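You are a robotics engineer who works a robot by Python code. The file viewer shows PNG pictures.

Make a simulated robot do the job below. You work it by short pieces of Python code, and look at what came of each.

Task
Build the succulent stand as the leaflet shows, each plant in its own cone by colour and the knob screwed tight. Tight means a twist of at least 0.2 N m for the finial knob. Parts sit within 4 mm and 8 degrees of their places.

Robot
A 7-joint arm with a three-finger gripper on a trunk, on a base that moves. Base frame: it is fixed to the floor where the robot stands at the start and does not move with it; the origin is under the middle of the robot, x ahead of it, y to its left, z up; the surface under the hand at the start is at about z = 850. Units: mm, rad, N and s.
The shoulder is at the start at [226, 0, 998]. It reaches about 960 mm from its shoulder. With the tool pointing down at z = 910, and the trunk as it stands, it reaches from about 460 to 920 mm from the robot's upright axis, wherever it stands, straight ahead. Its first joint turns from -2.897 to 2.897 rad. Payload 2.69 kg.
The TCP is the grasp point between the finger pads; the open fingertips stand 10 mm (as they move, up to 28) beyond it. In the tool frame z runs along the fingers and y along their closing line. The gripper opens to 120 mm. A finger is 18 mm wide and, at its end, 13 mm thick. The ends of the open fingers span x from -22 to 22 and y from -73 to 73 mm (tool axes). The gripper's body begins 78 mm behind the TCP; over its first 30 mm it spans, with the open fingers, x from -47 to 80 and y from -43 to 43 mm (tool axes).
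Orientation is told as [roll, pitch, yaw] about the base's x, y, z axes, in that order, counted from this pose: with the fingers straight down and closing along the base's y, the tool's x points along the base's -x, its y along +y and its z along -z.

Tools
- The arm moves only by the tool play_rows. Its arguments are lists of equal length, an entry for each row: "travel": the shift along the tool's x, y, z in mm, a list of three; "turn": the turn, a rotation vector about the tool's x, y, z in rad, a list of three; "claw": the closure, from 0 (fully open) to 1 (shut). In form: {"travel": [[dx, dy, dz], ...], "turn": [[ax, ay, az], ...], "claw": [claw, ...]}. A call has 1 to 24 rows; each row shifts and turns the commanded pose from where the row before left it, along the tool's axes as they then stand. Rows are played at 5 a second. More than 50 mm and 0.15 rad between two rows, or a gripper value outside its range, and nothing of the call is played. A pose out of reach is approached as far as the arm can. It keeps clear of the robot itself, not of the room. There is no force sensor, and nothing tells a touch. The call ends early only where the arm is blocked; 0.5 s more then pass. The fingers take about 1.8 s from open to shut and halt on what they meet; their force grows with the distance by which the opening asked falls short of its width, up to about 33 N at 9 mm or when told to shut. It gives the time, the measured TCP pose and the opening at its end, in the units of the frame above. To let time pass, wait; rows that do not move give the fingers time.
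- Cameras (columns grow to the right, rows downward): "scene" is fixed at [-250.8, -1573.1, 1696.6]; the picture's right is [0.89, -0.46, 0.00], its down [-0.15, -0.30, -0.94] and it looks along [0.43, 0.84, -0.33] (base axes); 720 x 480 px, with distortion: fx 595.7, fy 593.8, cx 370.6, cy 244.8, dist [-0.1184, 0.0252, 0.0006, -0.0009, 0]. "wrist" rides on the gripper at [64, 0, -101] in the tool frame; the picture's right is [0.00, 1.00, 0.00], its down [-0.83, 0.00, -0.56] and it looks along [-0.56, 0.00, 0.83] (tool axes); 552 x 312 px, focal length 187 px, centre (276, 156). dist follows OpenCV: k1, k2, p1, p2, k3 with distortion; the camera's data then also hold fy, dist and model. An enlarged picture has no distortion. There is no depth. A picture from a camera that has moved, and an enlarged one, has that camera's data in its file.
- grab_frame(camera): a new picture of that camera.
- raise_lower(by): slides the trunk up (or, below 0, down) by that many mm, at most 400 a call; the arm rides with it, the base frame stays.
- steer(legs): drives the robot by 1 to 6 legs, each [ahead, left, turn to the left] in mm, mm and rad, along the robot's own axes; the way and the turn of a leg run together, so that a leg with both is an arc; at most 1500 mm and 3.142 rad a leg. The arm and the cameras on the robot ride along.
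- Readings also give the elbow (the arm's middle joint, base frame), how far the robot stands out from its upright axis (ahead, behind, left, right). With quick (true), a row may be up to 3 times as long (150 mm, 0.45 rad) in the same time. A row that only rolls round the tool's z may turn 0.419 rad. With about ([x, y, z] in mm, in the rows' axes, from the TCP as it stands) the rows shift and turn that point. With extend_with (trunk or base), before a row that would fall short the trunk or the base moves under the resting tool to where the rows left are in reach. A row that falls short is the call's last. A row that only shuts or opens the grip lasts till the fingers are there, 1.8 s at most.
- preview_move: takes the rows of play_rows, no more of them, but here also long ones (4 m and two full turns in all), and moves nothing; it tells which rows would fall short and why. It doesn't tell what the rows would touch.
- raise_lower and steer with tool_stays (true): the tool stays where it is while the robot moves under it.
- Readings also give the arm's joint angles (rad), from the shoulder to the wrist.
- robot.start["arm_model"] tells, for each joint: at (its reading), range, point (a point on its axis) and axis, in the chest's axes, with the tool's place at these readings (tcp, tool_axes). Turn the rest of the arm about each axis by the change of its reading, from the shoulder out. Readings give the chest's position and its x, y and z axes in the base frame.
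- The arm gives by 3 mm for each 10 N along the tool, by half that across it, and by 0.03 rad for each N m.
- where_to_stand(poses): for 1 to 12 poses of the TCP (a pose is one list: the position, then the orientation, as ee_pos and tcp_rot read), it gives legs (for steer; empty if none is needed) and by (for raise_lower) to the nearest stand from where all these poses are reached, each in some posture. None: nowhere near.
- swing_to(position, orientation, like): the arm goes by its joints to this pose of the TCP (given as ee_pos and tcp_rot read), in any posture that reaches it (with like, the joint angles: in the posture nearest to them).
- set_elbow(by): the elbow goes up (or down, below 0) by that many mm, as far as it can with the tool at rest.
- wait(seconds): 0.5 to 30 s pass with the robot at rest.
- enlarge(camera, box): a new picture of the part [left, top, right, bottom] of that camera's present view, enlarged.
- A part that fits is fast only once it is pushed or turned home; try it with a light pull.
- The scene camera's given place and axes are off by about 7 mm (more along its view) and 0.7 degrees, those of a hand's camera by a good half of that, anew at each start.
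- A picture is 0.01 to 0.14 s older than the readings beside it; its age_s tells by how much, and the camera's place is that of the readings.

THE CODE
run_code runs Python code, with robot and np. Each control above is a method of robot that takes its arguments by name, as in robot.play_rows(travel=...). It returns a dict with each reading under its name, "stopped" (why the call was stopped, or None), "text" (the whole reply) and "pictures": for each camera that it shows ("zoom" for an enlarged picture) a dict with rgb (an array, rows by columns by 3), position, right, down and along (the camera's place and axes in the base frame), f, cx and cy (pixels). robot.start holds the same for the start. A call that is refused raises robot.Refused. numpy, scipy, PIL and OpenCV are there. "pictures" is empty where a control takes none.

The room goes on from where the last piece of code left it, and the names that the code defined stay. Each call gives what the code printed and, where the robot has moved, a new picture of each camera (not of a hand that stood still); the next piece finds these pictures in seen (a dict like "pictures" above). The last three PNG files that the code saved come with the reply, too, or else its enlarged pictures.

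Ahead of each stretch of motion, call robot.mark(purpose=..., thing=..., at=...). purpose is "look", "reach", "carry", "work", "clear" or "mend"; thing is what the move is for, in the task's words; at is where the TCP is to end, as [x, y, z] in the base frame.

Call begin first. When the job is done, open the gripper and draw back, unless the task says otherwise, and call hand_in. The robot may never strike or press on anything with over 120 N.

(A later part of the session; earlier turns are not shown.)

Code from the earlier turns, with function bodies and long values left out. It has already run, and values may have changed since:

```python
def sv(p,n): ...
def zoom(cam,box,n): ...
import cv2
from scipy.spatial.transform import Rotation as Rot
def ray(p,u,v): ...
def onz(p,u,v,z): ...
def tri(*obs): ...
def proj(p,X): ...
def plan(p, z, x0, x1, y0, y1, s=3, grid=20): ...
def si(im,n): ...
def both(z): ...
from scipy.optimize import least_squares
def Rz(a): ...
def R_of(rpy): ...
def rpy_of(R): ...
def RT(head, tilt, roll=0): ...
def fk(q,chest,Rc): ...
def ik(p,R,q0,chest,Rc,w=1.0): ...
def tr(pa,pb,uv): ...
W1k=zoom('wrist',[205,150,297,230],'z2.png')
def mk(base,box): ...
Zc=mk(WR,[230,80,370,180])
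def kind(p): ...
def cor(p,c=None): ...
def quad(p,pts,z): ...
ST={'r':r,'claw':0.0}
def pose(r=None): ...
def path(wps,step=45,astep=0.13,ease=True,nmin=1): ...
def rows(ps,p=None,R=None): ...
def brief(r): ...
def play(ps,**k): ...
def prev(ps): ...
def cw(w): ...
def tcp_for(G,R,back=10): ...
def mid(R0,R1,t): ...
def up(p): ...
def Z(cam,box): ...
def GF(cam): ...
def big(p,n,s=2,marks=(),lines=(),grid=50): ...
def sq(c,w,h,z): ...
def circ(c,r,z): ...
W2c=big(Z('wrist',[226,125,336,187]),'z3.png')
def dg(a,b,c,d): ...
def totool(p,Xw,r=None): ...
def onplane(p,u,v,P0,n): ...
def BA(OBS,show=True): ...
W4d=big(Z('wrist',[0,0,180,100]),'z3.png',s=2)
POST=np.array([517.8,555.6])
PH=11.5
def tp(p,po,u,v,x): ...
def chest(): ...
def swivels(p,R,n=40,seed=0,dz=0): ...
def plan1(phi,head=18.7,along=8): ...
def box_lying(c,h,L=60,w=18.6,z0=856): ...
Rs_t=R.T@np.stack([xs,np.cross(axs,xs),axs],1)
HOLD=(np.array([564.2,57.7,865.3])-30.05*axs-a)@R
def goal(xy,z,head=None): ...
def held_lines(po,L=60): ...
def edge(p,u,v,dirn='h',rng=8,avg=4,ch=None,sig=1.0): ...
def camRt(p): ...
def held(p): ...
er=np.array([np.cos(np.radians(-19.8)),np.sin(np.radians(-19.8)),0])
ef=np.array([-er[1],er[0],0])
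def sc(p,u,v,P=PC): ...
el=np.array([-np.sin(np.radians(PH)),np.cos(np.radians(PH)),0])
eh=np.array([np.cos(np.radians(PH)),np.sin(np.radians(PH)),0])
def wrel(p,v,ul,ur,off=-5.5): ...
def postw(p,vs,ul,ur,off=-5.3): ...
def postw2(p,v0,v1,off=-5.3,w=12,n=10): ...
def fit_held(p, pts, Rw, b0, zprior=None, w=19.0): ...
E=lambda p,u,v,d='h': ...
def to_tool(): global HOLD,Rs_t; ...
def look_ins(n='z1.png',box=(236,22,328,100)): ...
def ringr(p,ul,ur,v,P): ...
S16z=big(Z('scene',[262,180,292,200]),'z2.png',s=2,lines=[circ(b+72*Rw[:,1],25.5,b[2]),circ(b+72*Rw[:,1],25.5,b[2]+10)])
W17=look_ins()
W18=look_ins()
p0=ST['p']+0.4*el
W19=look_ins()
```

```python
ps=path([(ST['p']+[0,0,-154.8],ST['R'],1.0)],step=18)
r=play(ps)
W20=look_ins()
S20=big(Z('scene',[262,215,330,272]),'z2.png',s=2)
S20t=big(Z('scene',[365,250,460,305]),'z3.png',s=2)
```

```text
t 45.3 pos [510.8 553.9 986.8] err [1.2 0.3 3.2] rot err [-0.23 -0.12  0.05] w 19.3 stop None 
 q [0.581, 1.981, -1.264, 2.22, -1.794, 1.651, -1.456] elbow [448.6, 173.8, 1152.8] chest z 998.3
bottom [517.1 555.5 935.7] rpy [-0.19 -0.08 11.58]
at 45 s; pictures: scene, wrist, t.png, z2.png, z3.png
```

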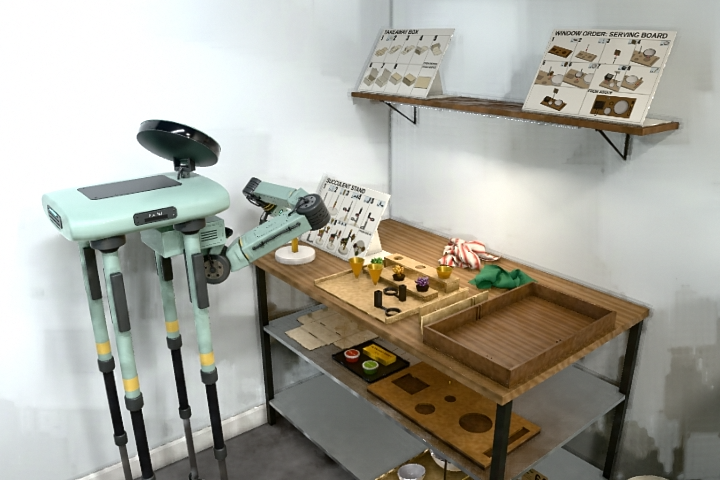

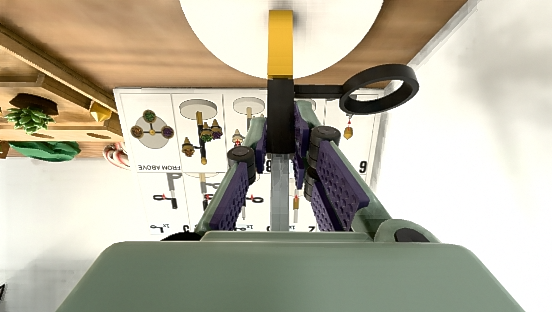

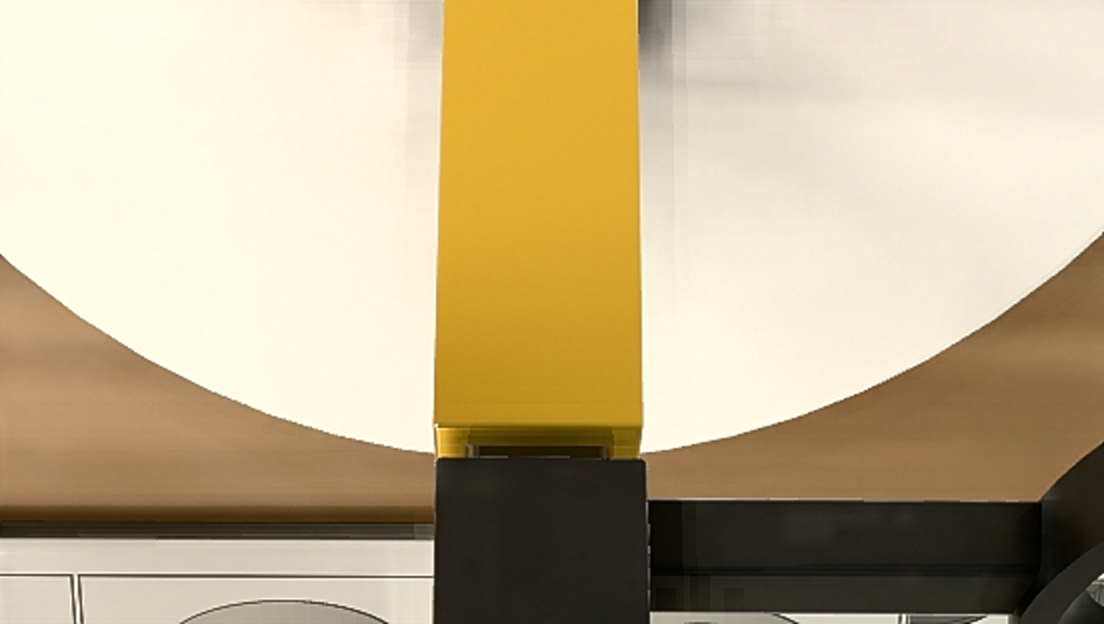

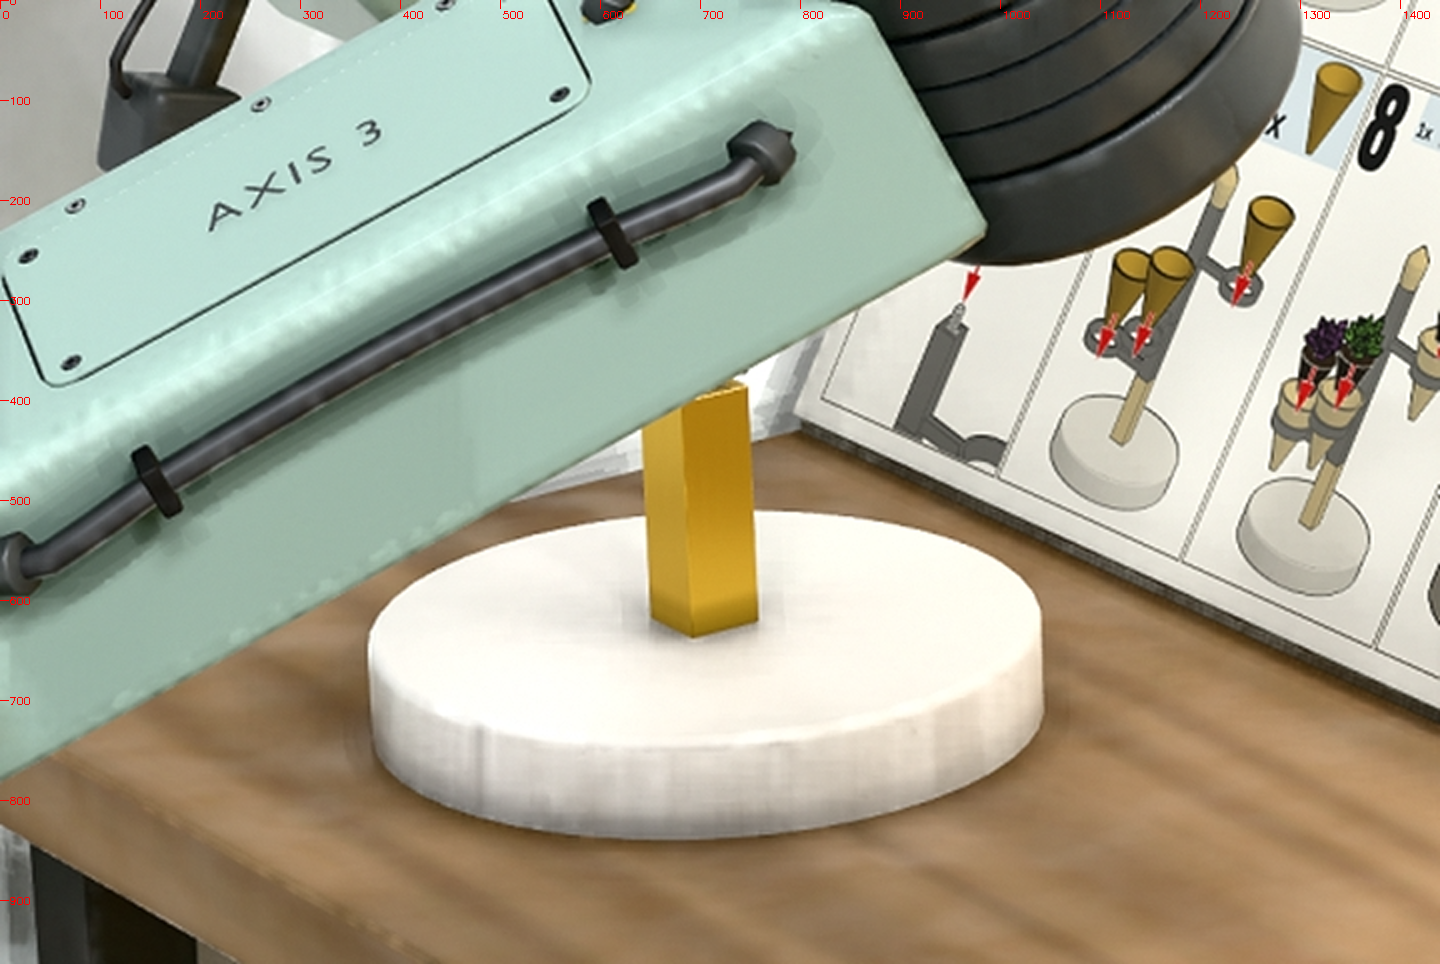

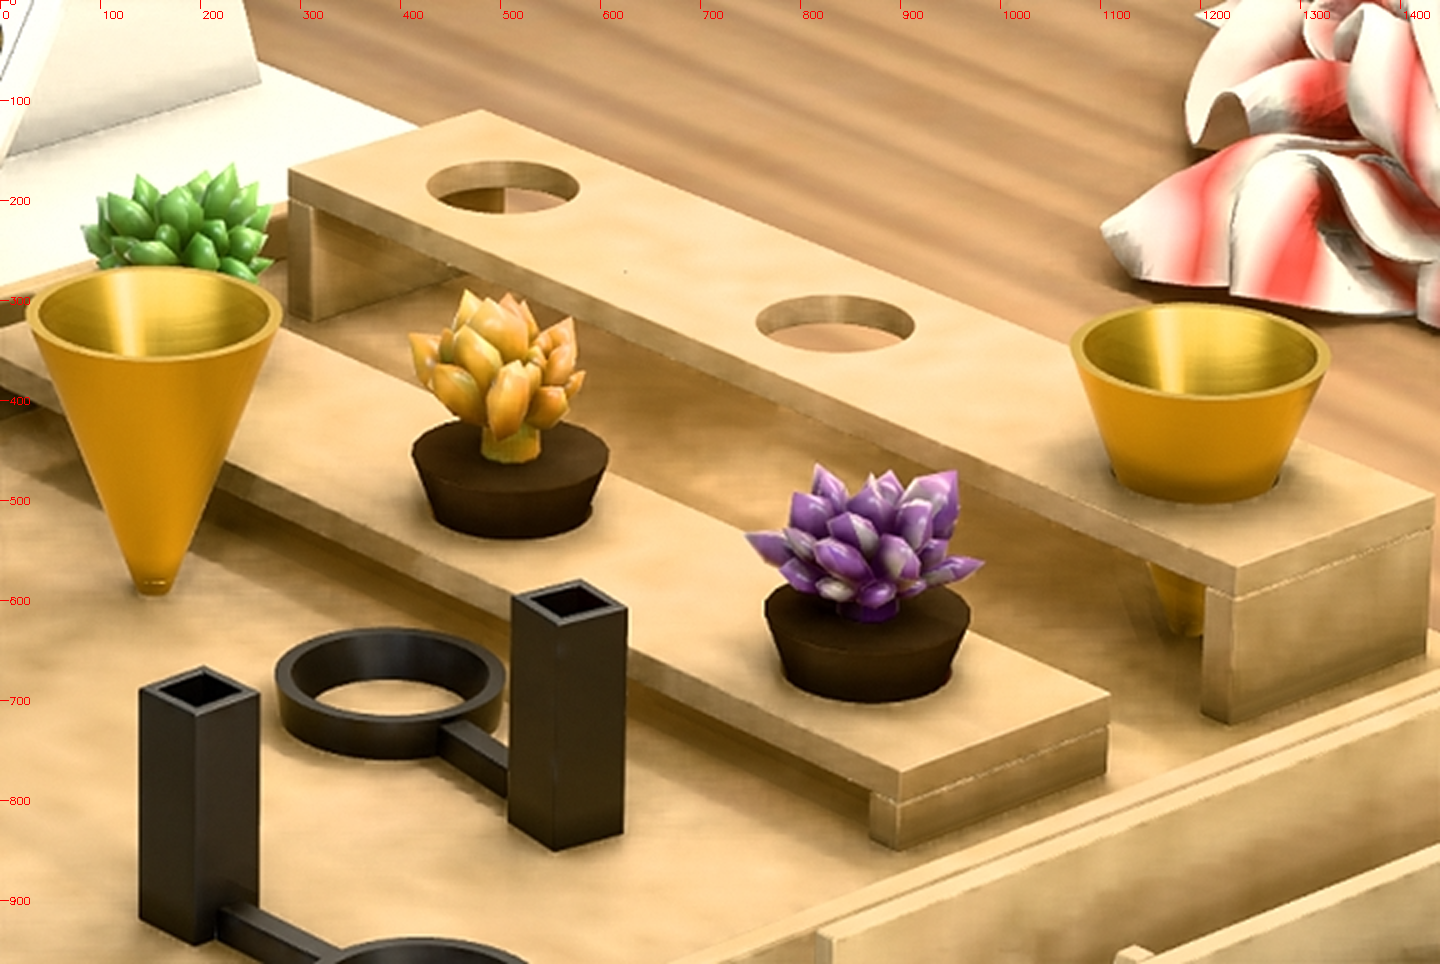

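```python
p0=ST['p']+[0,0,-3.2]; R0=ST['R']
r=play([(p0,R0,1.0),(p0,R0,cw(33))])
c0=onz(cor(S20t),897,850,856); print('rack corner',c0,onplane(S20t,900,772,c0,ef))
print('purple plug',tri((cor(S20t),868,612),(cor(W2c),469,218)))
zp=tri((cor(S20t),868,612),(cor(W2c),469,218))[0][2]
print('orange plug',onz(cor(S20t),510,453,zp),'green plug',onz(cor(W1k),208,169,zp),onz(cor(W4d),608,135,zp))
print('knob tip',tri((cor(W1k),313,225),(cor(W4d),882,247)))
print('knob foot',onz(cor(W1k),313,177,856),onz(cor(W4d),872,150,856))
print('B',tri((cor(S20t),569,600),(cor(Zc),283.8,254.8),(cor(W2c),253,215.5)))
print('B quad',quad(S20t,[(511,597),(581,578),(627,606),(557,624)],910.9),'ring',onz(cor(S20t),390,677,866))
W21=big(Z('wrist',[0,60,140,170]),'z1.png')
```

```text
t 46.2 pos [509.8 553.2 983.8] err [ 0.2 -0.4  3.4] rot err [-0.23 -0.12  0.05] w 33.0 stop None 
 q [0.583, 1.977, -1.271, 2.227, -1.799, 1.649, -1.449] elbow [448.3, 173.0, 1150.4] chest z 998.3
rack corner [741.832 -58.596 856.   ] [741.951 -58.639 874.792]
purple plug (array([764.9  ,  -8.273, 888.755]), [0.1, 0.1])
orange plug [740.553 110.033 888.755] green plug [713.487 225.007 888.755] [719.137 223.848 888.755]
knob tip (array([743.402, 291.738, 894.41 ]), [2.2, 2.2])
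knob foot [740.056 288.681 856.   ] [745.435 281.183 856.   ]
B (array([683.877, -14.033, 910.749]), [0.5, 0.5, 0.0])
B quad (array([682.6, -15.4, 910.9]), array([19. , 18. , 18.6, 17.5]), np.float64(4.6)) ring [677.766  55.225 866.   ]
at 46 s; pictures: scene, wrist, z1.png
```

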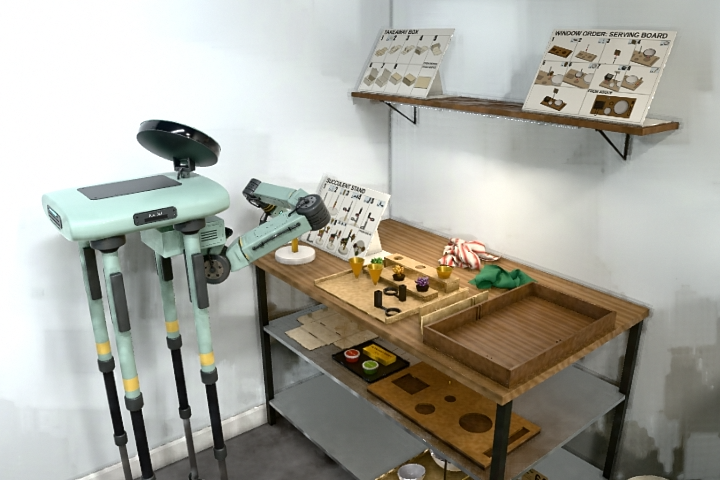

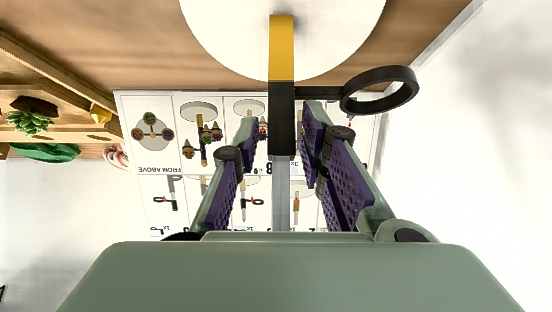

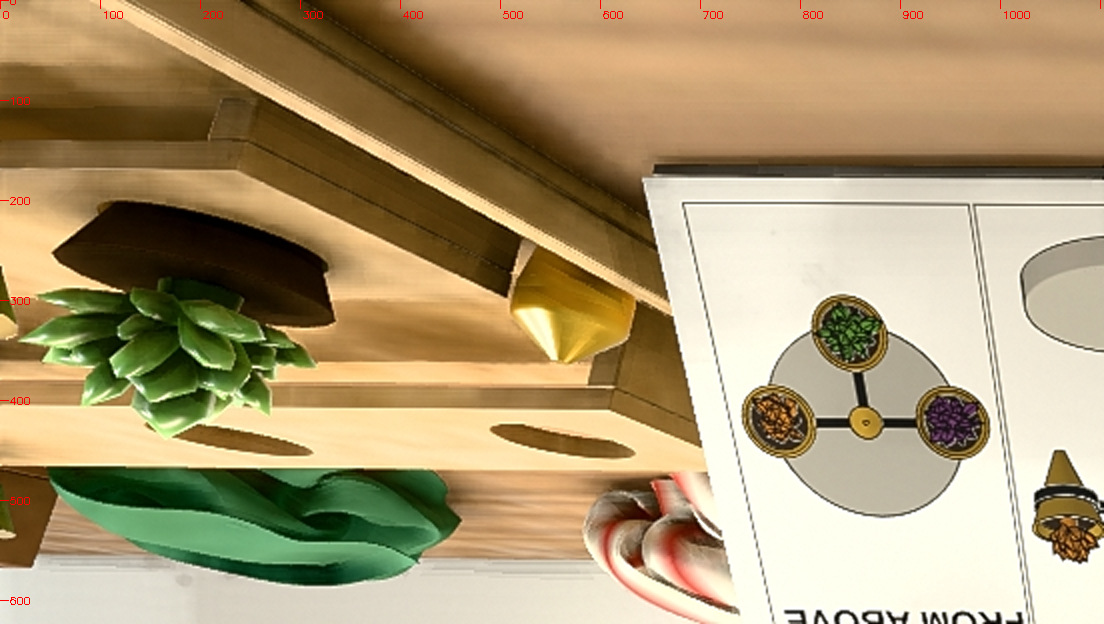

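```python
RB=RT(-85.5,28); PB_=tcp_for([683.6,-14.5,897.5],RB); pre=PB_-42*RB[:,2]+[0,0,15]
pc=p0-44*eh+[0,0,38]
ps=path([(pc,R0,cw(33)),(np.array([500,450,1040.]),RT(-5,38),cw(33)),(np.array([600,220,1030.]),RT(-50,30),cw(33)),(pre+[0,6,6],RB,cw(33))])
ps=[(p,R,cw(33)) for p,R,c in ps]
print(np.array([p[0] for p in ps]).round(0)); prev(ps+[(PB_,RB,cw(33)),(PB_+[0,0,80],RB,1),(np.array([540,300,1150.]),RT(-25,28),1),(np.array([512,554,1173.]),RT(PH,28),1),(np.array([512,554,1040.]),RT(PH,28),1)])
```

```text
[[ 490.  553.  995.]
 [ 468.  538. 1023.]
 [ 481.  499. 1035.]
 [ 496.  461. 1040.]
 [ 511.  423. 1040.]
 [ 526.  387. 1039.]
 [ 542.  352. 1038.]
 [ 557.  316. 1036.]
 [ 574.  281. 1034.]
 [ 590.  244. 1032.]
 [ 606.  205. 1028.]
 [ 622.  165. 1021.]
 [ 638.  126. 1009.]
 [ 654.   88.  995.]
 [ 668.   50.  979.]
 [ 677.   27.  969.]
 [ 682.   16.  964.]]
22 every row is in reach
at 46 s; pictures: scene, wrist
```

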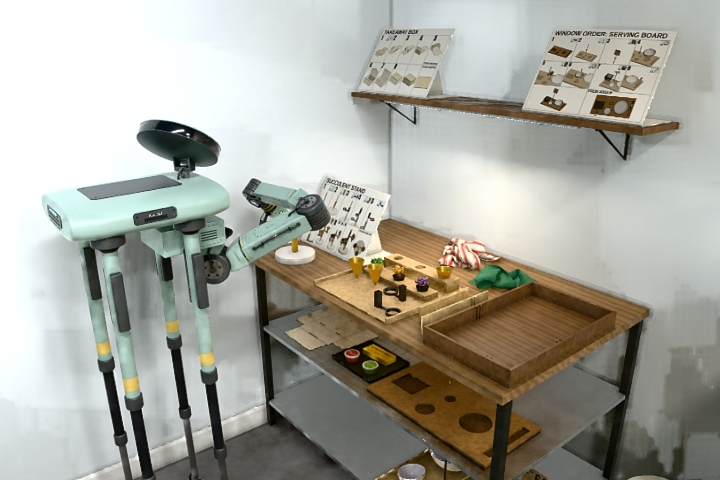

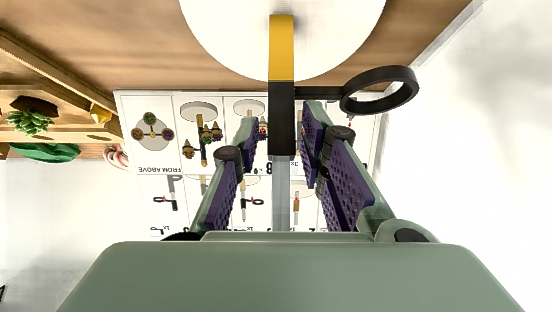

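```python
pc=p0-48*eh+[0,0,38]
robot.mark(purpose='clear',thing='first (lowest) ring arm',at=list(map(float,pc)))
r=play([(p0+(pc-p0)*t,R0,cw(33)) for t in (.35,.8,1)])
ps=path([(np.array([484,450,1040.]),RT(-3,38),cw(33)),(np.array([600,220,1030.]),RT(-50,30),cw(33)),(pre,RB,cw(33))])
ps=[(p,R,cw(33)) for p,R,c in ps]
robot.mark(purpose='reach',thing='second (middle) ring arm',at=list(map(float,PB_)))
r=play(ps)
W22=big(Z('wrist',[196,10,376,150]),'z1.png',lines=[sq([683.6,-14.5],18.8,4.5,910.9),sq([683.6,-14.5],18.8,4.5,856)])
print(totool(0,[683.6,-14.5,900]))
S22=big(Z('scene',[262,188,330,272]),'z2.png',s=2,lines=[sq(POST,12,PH,1096),circ(POST,80,871),circ(POST+72*el[:2],26,942.5)])
```

```text
t 47.2 pos [ 462.7  543.  1019.8] err [ 0.2 -1.   1.4] rot err [-0.14 -0.1   0.12] w 33.0 stop None 
 q [0.579, 2.026, -1.124, 2.272, -1.669, 1.742, -1.4] elbow [437.7, 175.1, 1168.4] chest z 998.3
t 50.9 pos [681.9   9.9 959.4] err [0.2 0.1 1. ] rot err [0.04 0.05 0.1 ] w 33.0 stop None 
 q [1.229, 1.906, -1.503, 1.456, -1.712, 1.841, -1.271] elbow [342.5, -11.7, 1121.4] chest z 998.3
[ 6.248 -0.211 63.934]
at 51 s; pictures: scene, wrist, z1.png, z2.png
```

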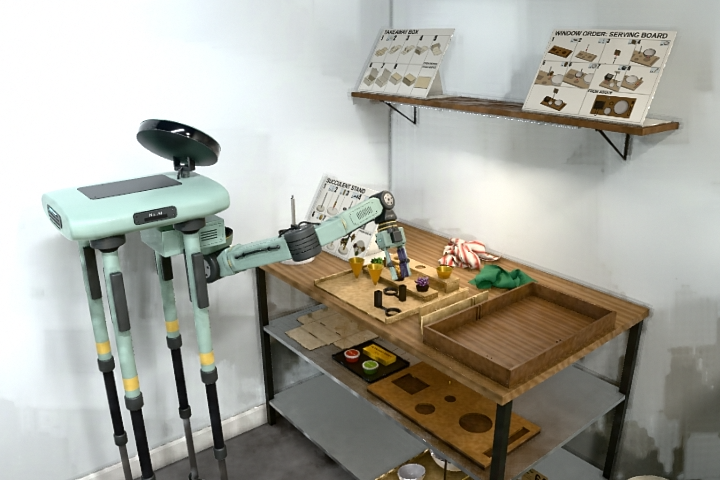

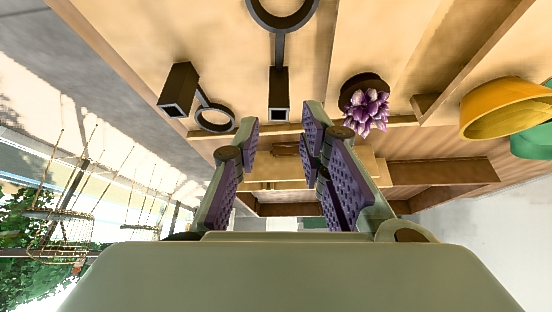

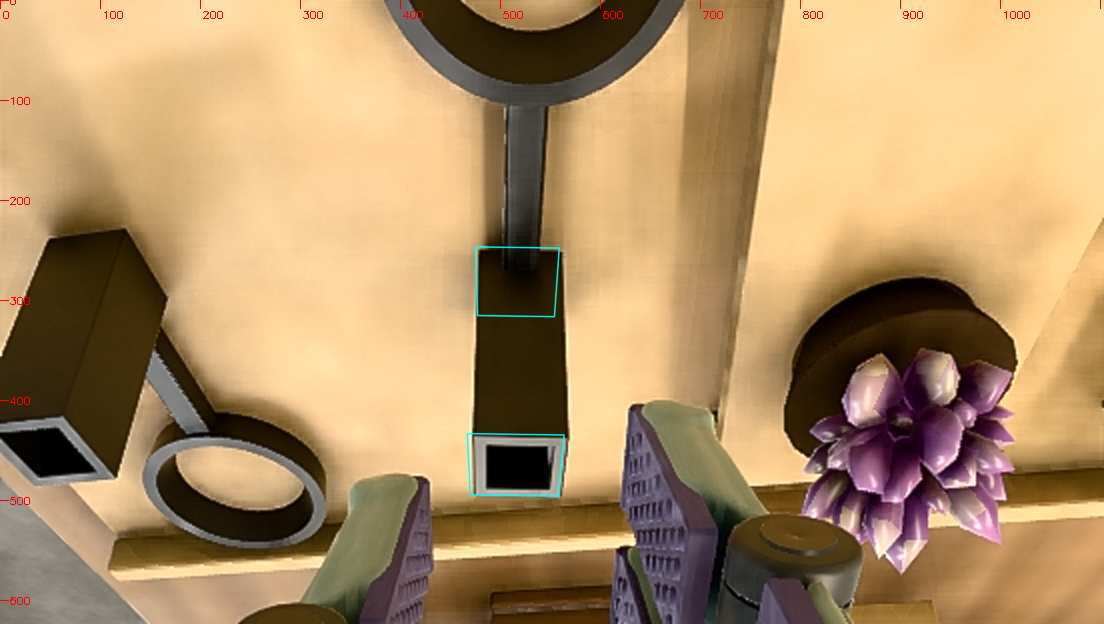

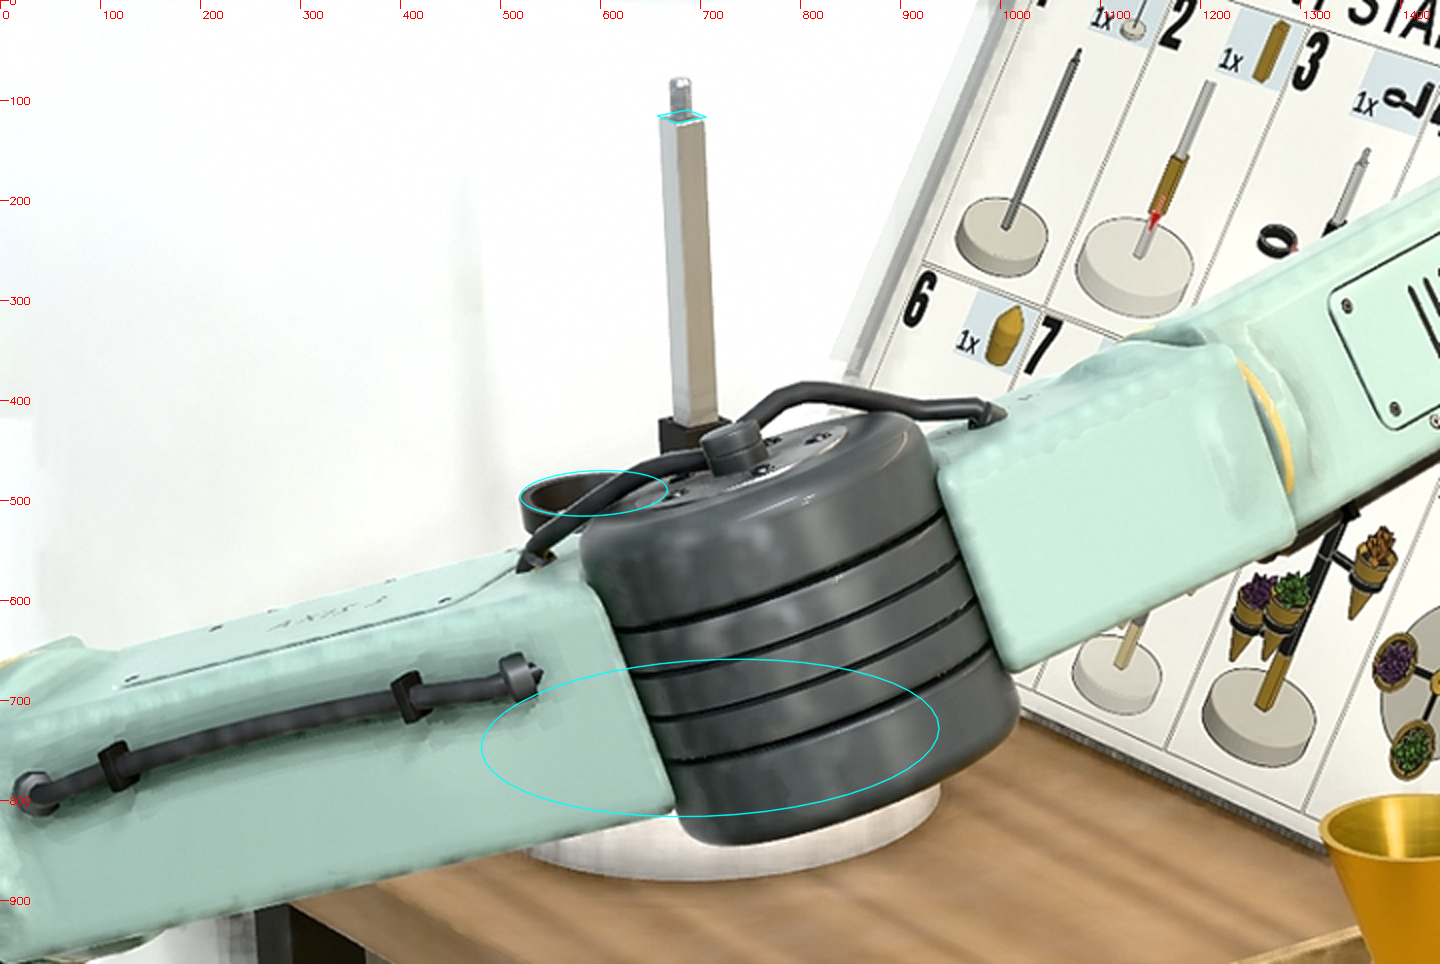

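```python
ps=path([(PB_,RB,cw(33))],step=22)
r=play(ps+[(ps[-1][0],ps[-1][1],1.0)]*2)
W23=big(Z('wrist',[216,62,346,172]),'z1.png')
W23r=big(Z('wrist',[186,0,376,110]),'z2.png')
robot.mark(purpose='carry',thing='second (middle) ring arm',at=[513.,555.,1038.])
r=play([(PB_+[0,0,z],RB,1.0) for z in (3,11,25,43,60,68)])
W24=big(Z('wrist',[216,62,346,172]),'z3.png')
```

```text
t 53.4 pos [683.8  -9.5 906.9] err [0.6 0.3 0.6] rot err [ 0.04 -0.05  0.16] w 19.1 stop None 
 q [1.258, 1.84, -1.564, 1.485, -1.768, 1.766, -1.257] elbow [335.0, -25.9, 1096.9] chest z 998.3
t 55.0 pos [684.   -8.8 974.1] err [ 0.8  1.  -0.2] rot err [-0.19 -0.02  0.19] w 19.1 stop None 
 q [1.239, 1.93, -1.504, 1.403, -1.703, 1.831, -1.332] elbow [334.9, -10.1, 1129.5] chest z 998.3
at 55 s; pictures: scene, wrist, z1.png, z2.png, z3.png
```

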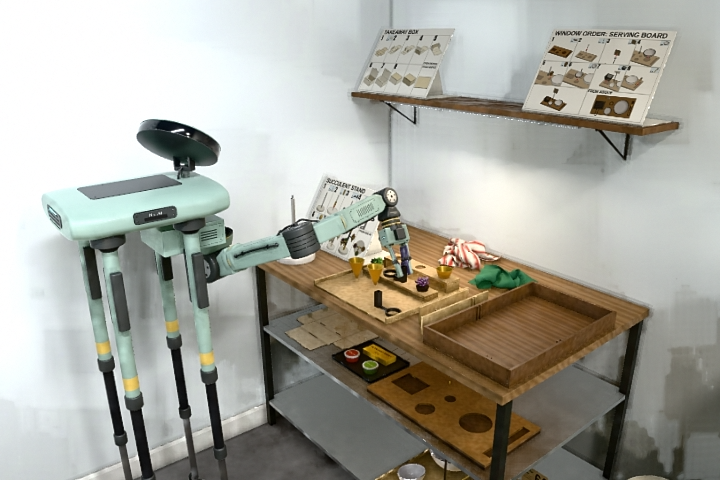

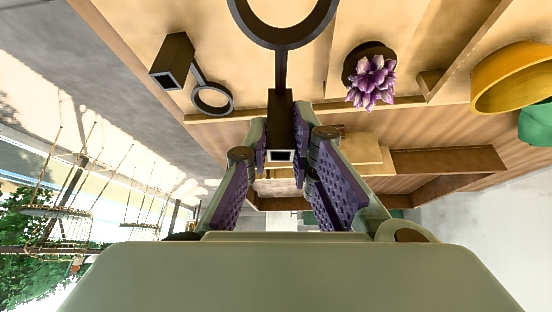

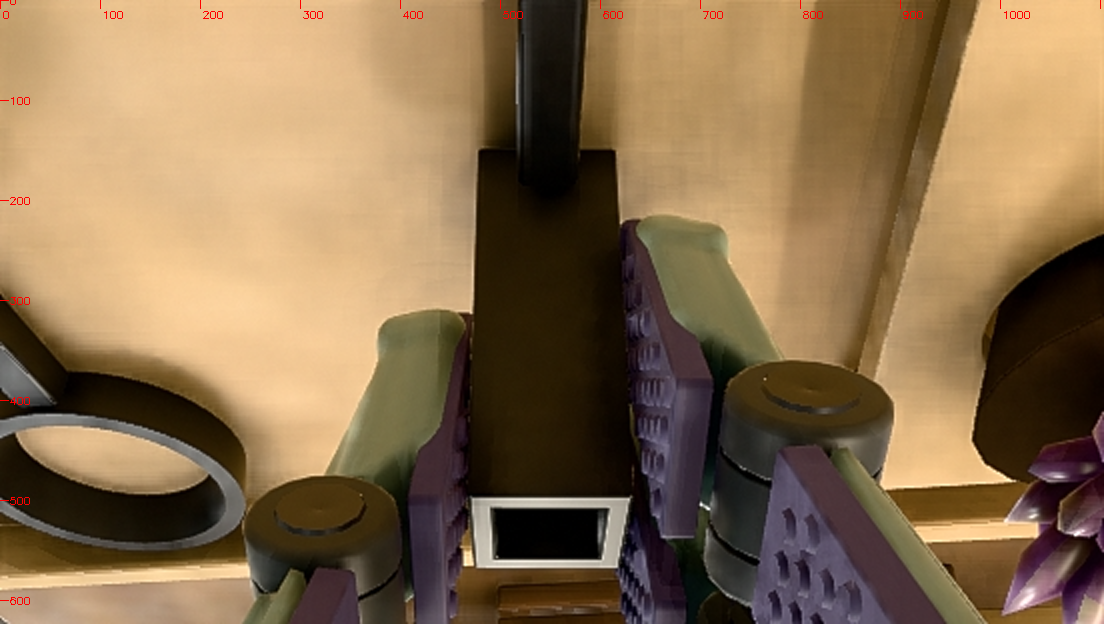

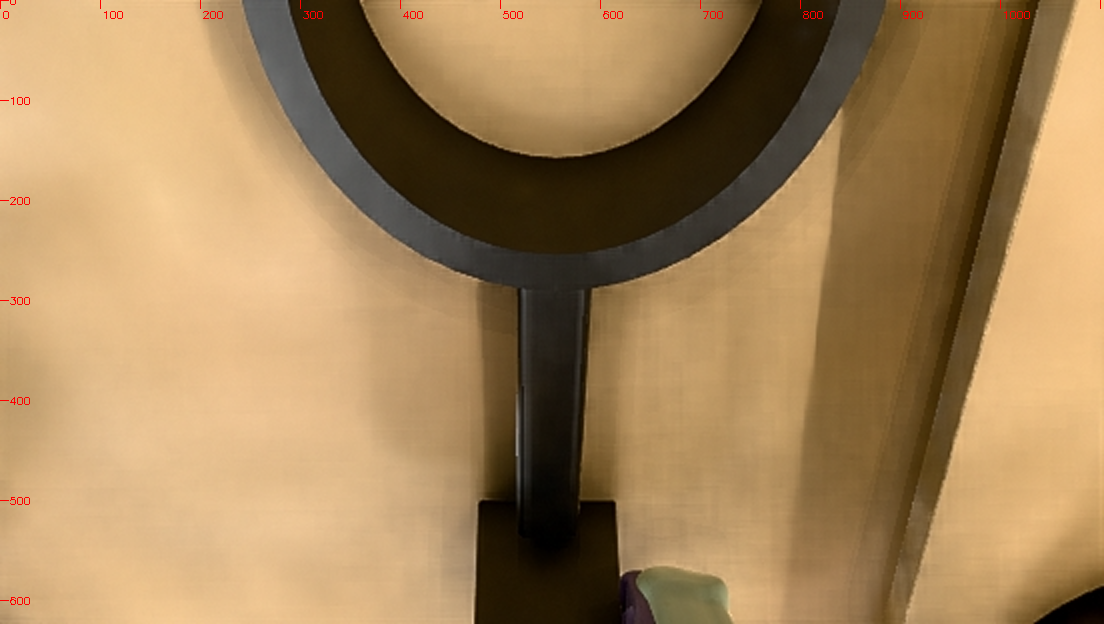

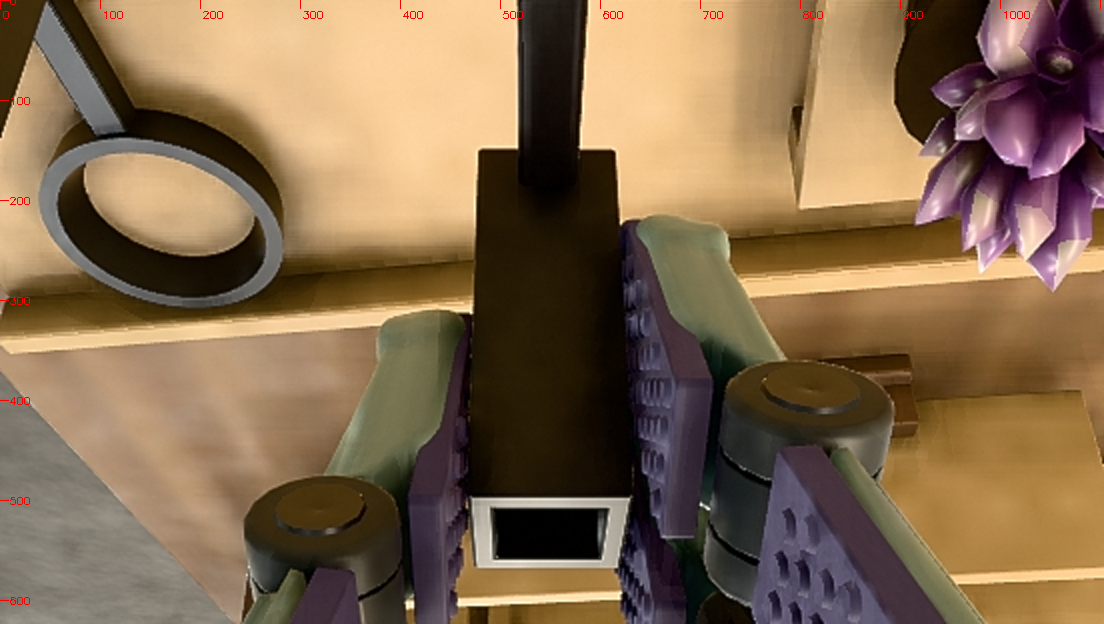

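```python
def fit_held2(p,pts,head,b0,z0=856,w=19.0):
    o,A=camRt(p)
    def Rf(x): return Rz(np.radians(head))@Rot.from_rotvec(np.radians(x[4:7])).as_matrix()
    def f(x):
        r=[]
        for (i,j,t),uv in pts:
            q=cor(p); r+=list((proj(q,x[:3]+Rf(x)@[i*9.3,j*w/2,t*x[3]])[0]-uv)*130/q['f']/0.08)
        return r+[(x[3]-55.2)/.3,(x[2]-z0)/.8,x[4]/.4,x[5]/.15,x[6]/.5]
    s=least_squares(f,np.r_[b0,55,0,0,0]); print('fit',s.x,'res',np.round(s.fun,1)); return (s.x[:3]-o)@A,A.T@Rf(s.x)
p=W23
pts=[((-1,-1,0),(E(p,478,158)+.2,E(p,495,150,'v'))),((-1,1,0),(E(p,616,158)-.3,E(p,600,150,'v'))),((-1,-1,1),(470.3,E(p,485,497,'v'))),((-1,1,1),(632.5,E(p,615,497,'v'))),((1,-1,1),(474.5,E(p,490,568,'v'))),((1,1,1),(619.5,E(p,605,568,'v')))]
print(pts)
B_c,Rs_c=fit_held2(p,pts,-85.5,[683.6,-14.5,856]); to_tool()
print('link dir',np.degrees(np.arctan2(*(onz(cor(W23r),554,292,864)-onz(cor(W23r),548,535,864))[1::-1])))
Pt,Rt=goal(POST,1118); print(Pt,np.degrees(rpy_of(Rt)))
ps=path([(np.array([672,25,1030.]),RT(-78,28),1.0),(np.array([560,300,1160.]),RT(-25,28),1.0),(Pt+[8,-90,8],mid(RT(-25,28),Rt,.85),1.0),(Pt,Rt,1.0)],step=42)
prev(ps); print(np.array([p[0] for p in ps]).round(0))
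```

```text
[((-1, -1, 0), (478.3, 148.9)), ((-1, 1, 0), (615.7, 149.6)), ((-1, -1, 1), (470.3, 497.6)), ((-1, 1, 1), (632.5, 497.7)), ((1, -1, 1), (474.5, 568.1)), ((1, 1, 1), (619.5, 568.1))]
fit [687.043 -16.913 854.56   55.558  -0.52    0.099   0.145] res [ 0.6  0.3 -0.6  0.5 -2.5 -0.3  2.3  0.6 -0.3 -0.9  0.6 -0.   1.2 -1.8 -1.3  0.7  0.3]
HOLD [17.962  0.16  49.6  ]
link dir 95.1199960535579
[ 510.52   553.432 1170.203] [  0.638 -28.152  11.203]
18 every row is in reach
[[ 680.    0.  994.]
 [ 673.   23. 1028.]
 [ 662.   52. 1053.]
 [ 648.   84. 1076.]
 [ 634.  117. 1095.]
 [ 619.  151. 1112.]
 [ 604.  185. 1127.]
 [ 589.  221. 1140.]
 [ 574.  258. 1151.]
 [ 561.  296. 1159.]
 [ 550.  331. 1165.]
 [ 541.  363. 1170.]
 [ 531.  397. 1174.]
 [ 523.  436. 1178.]
 [ 517.  476. 1178.]
 [ 513.  517. 1175.]
 [ 511.  541. 1172.]
 [ 511.  553. 1170.]]
at 55 s; pictures: scene, wrist
```

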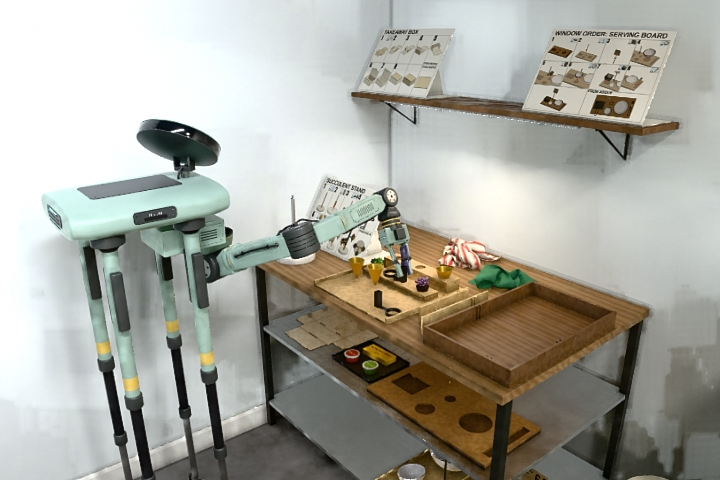

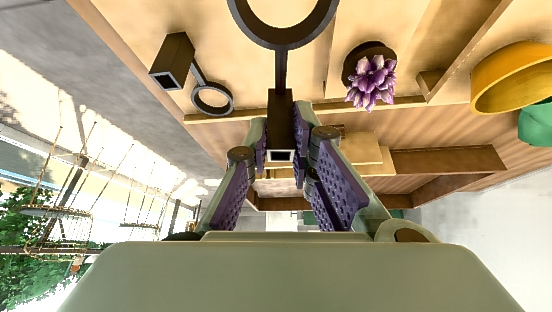

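```python
def goal(xy,z,head=None):
    Rg=Rz(np.radians(PH if head is None else head))@Rot.from_euler('x',-.3,degrees=True).as_matrix()@Rs_t.T; return np.r_[xy,z]-Rg@HOLD,Rg
Pt,Rt=goal(POST,1118)
ps=path([(np.array([672,25,1030.]),RT(-78,28),1.0),(np.array([560,300,1160.]),RT(-25,28),1.0),(Pt+[8,-90,8],mid(RT(-25,28),Rt,.85),1.0),(Pt,Rt,1.0)],step=42)
r=play(ps)
def look_ins(n='z1.png',box=(236,42,328,104)):
    p=Z('wrist',box); b,Rw=held(p); print('bottom',b.round(1),'rpy',np.degrees(Rot.from_matrix(Rw).as_euler('xyz')).round(2))
    q=big(p,'t.png',grid=0); import os; os.remove('t.png')
    big(p,n,lines=[np.array([b+Rw@[i*9.3,j*9.5,0] for i,j in [(-1,-1),(1,-1),(1,1),(-1,1),(-1,-1)]]),sq(b,12,PH,1096)])
    return q
W25=look_ins()
S25=big(Z('scene',[262,175,312,210]),'z2.png',s=2)
```

```text
t 59.4 pos [ 510.7  552.  1171.4] err [ 0.2 -1.7  1.2] rot err [-0.08 -0.17 -0.08] w 19.1 stop None 
 q [0.494, 2.171, -1.012, 1.649, -1.384, 1.888, -1.829] elbow [416.1, 206.6, 1218.3] chest z 997.7
bottom [ 517.2  554.2 1118. ] rpy [-0.52 -0.13 11.35]
at 59 s; pictures: scene, wrist, z1.png, z2.png
```

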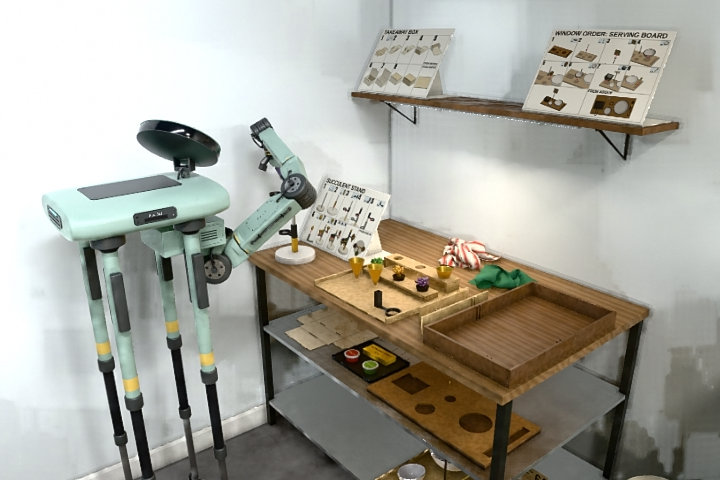

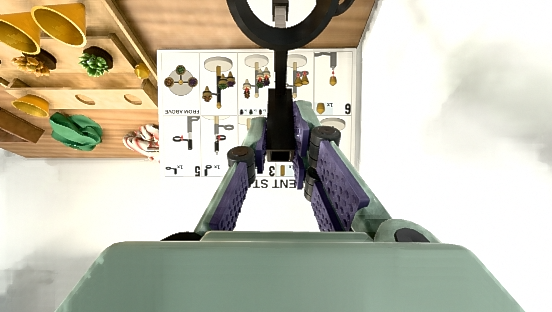

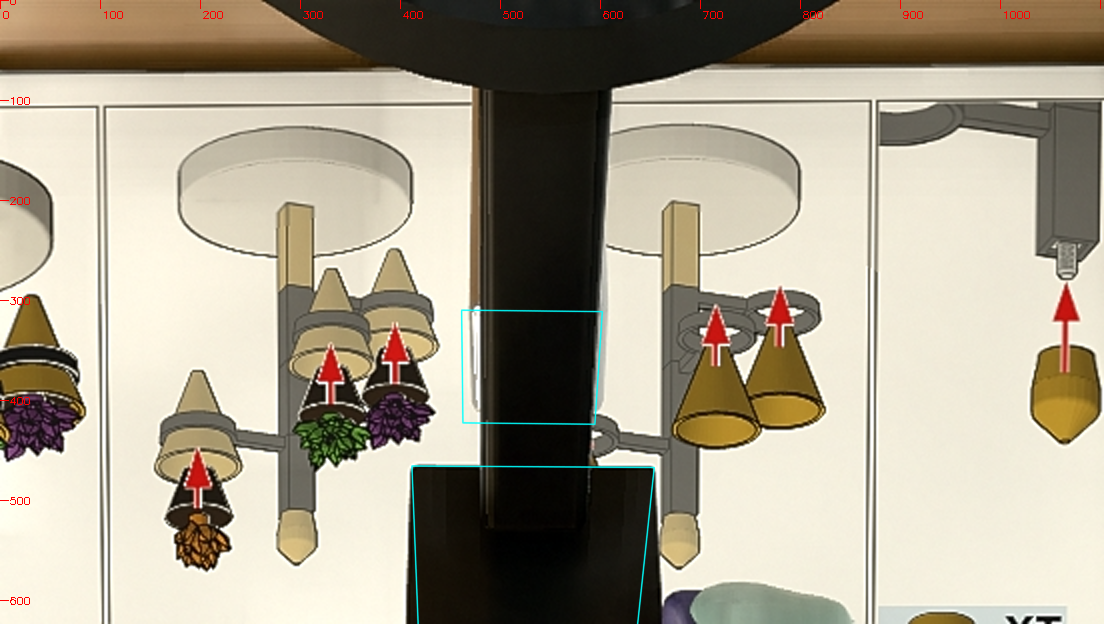

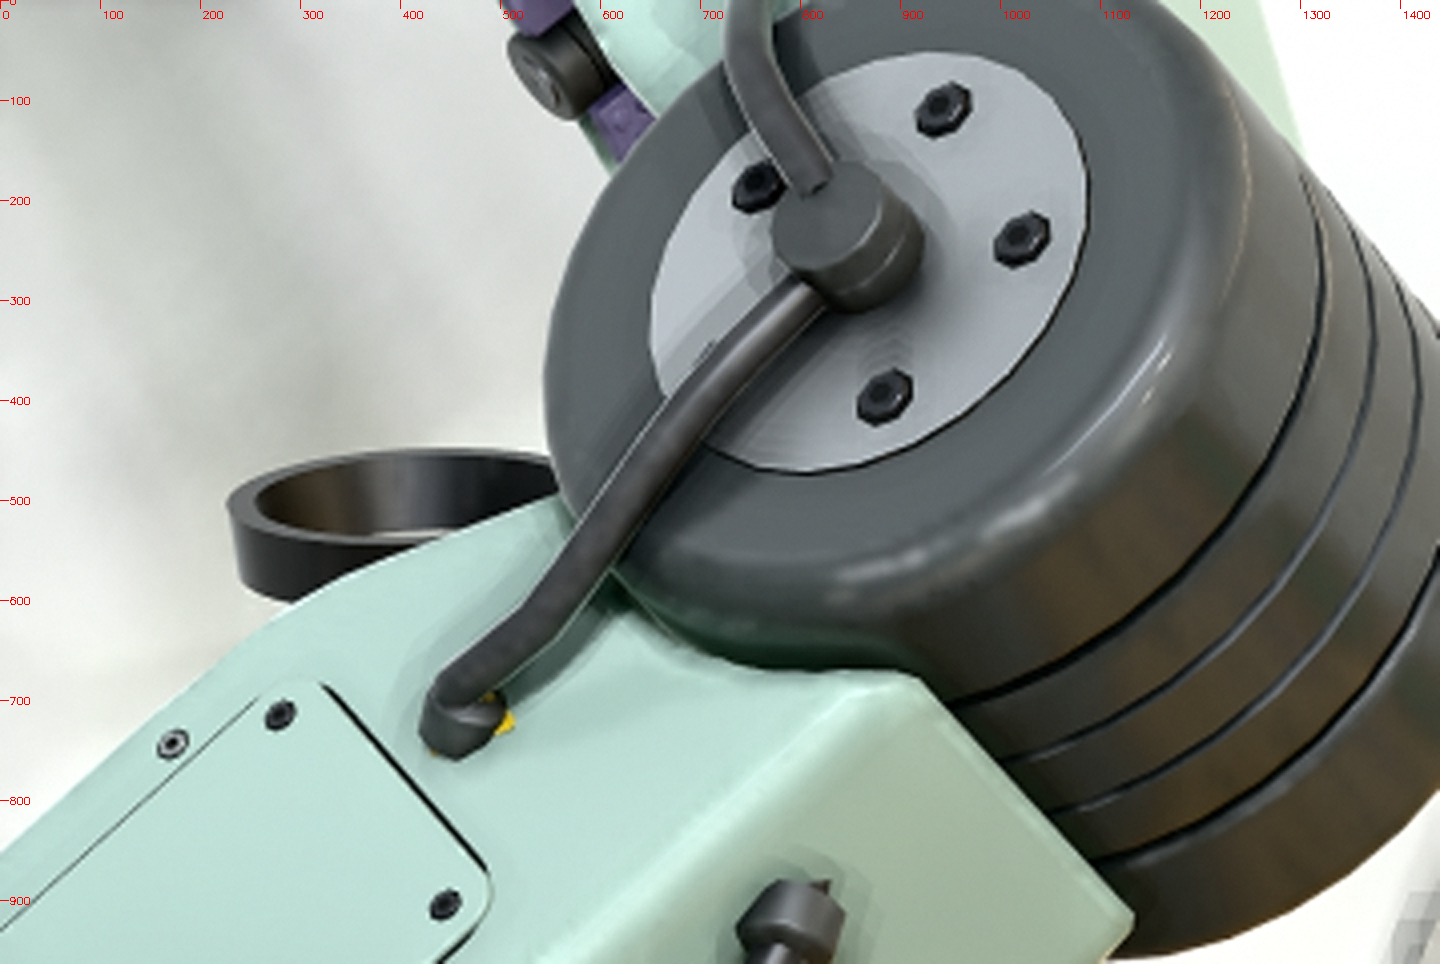

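```python
def postw3(p,vs,ul,ur,off=-5.3,rng=5):
    b,Rw=held(p); out=[]
    for v in vs:
        l,r_=edge(p,ul,v,rng=rng,avg=5),edge(p,ur,v,rng=rng,avg=5)
        Pl,Pr=onplane(p,l,v,b+off*eh,eh),onplane(p,r_,v,b+off*eh,eh); out.append([v,l,r_,abs((Pr-Pl)@el),((Pl+Pr)/2-b)@el,Pl[2]-b[2]])
    out=np.array(out); print(out.round(2)); return out
im=W25['rgb']; si(cv2.resize(im[180:480,420:660],None,fx=3,fy=3,interpolation=cv2.INTER_CUBIC),'z1.png')
A=postw3(W25,range(215,300,12),470,610)
b,Rw=held(W25); rc=b-72.2*Rw[:,0]
ul=edge(S25,227,508,sig=2,avg=3); s_=sc(S25,ul,506,rc); print('ring left',ul,s_,'-> sleeve er',s_[0]+26.1+72.2*(Rw[:,0]@er)+0.17,'z',s_[1]-10)
print('ref arm1: ',end=''); b1=np.array([516.4,555.9,1118.7]); ul=edge(S16z,688,390,sig=2,avg=3); s_=sc(S16z,ul,388,b1+72.2*el); print(ul,s_,s_[0]+26.1-72.2*(el@er)+0.17,'expected',-0.33)
print('shoulder near edge by height',(onz(cor(W25),476,307,1095.7)-b)@eh+5.7,'far',(onz(cor(W25),476,411,1095.7)-b)@eh-5.7)
```

```text
[[215.   470.3  605.7   12.04   0.55 -35.25]
 [227.   470.2  605.    11.93   0.51 -33.64]
 [239.   470.1  605.    11.89   0.51 -32.05]
 [251.   470.1  611.5   12.4    0.79 -30.47]
 [263.   470.1  606.6   11.92   0.57 -28.91]
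 [275.   470.   607.3   11.94   0.6  -27.35]
 [287.   469.9  607.8   11.94   0.61 -25.82]
 [299.   469.8  607.9   11.91   0.61 -24.29]]
ring left 227.1 [ -88.611 1128.376] -> sleeve er -0.5544482678549033 z 1118.3760376128223
ref arm1: 688.8 [ -63.853 1128.681] -0.07387241397926828 expected -0.33
shoulder near edge by height -0.3919464778367736 far -0.7891253451564566
at 59 s; pictures: z1.png
```

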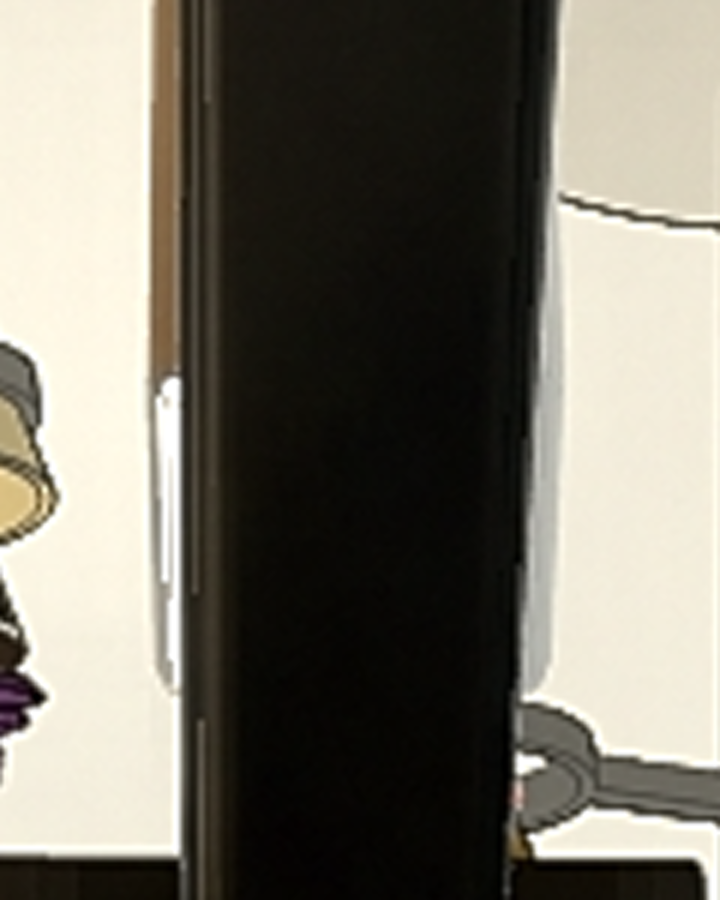

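```python
p0=ST['p']+0.0*eh+1.0*el
r=play([(p0+[0,0,z],ST['R'],1.0) for z in (-4,-11,-17,-20)])
W26=look_ins(); 
im=W26['rgb']; si(cv2.resize(im[260:560,400:680],None,fx=3,fy=3,interpolation=cv2.INTER_CUBIC),'z2.png')
A=postw3(W26,range(330,440,12),463,607,rng=11)
S26=big(Z('scene',[262,175,312,210]),'z3.png',s=1)
```

```text
t 60.7 pos [ 509.6  554.6 1151.5] err [-0.7 -0.1  1.3] rot err [-0.08 -0.17 -0.08] w 19.1 stop None 
 q [0.504, 2.147, -1.028, 1.7, -1.395, 1.864, -1.799] elbow [418.9, 204.5, 1209.1] chest z 997.7
bottom [ 517.4  556.3 1099.8] rpy [-0.56 -0.14 11.32]
[[330.   453.   597.8   12.34  -0.55 -20.39]
 [342.   452.7  597.6   12.3   -0.57 -18.91]
 [354.   452.7  596.9   12.19  -0.6  -17.44]
 [366.   452.6  596.5   12.11  -0.61 -15.99]
 [378.   452.6  596.4   12.05  -0.61 -14.55]
 [390.   452.6  596.3   12.    -0.61 -13.12]
 [402.   452.6  598.9   12.16  -0.5  -11.7 ]
 [414.   452.7  596.4   11.9   -0.6  -10.29]
 [426.   455.9  596.6   11.6   -0.45  -8.9 ]
 [438.   455.8  596.9   11.59  -0.44  -7.52]]
at 61 s; pictures: scene, wrist, z1.png, z2.png, z3.png
```

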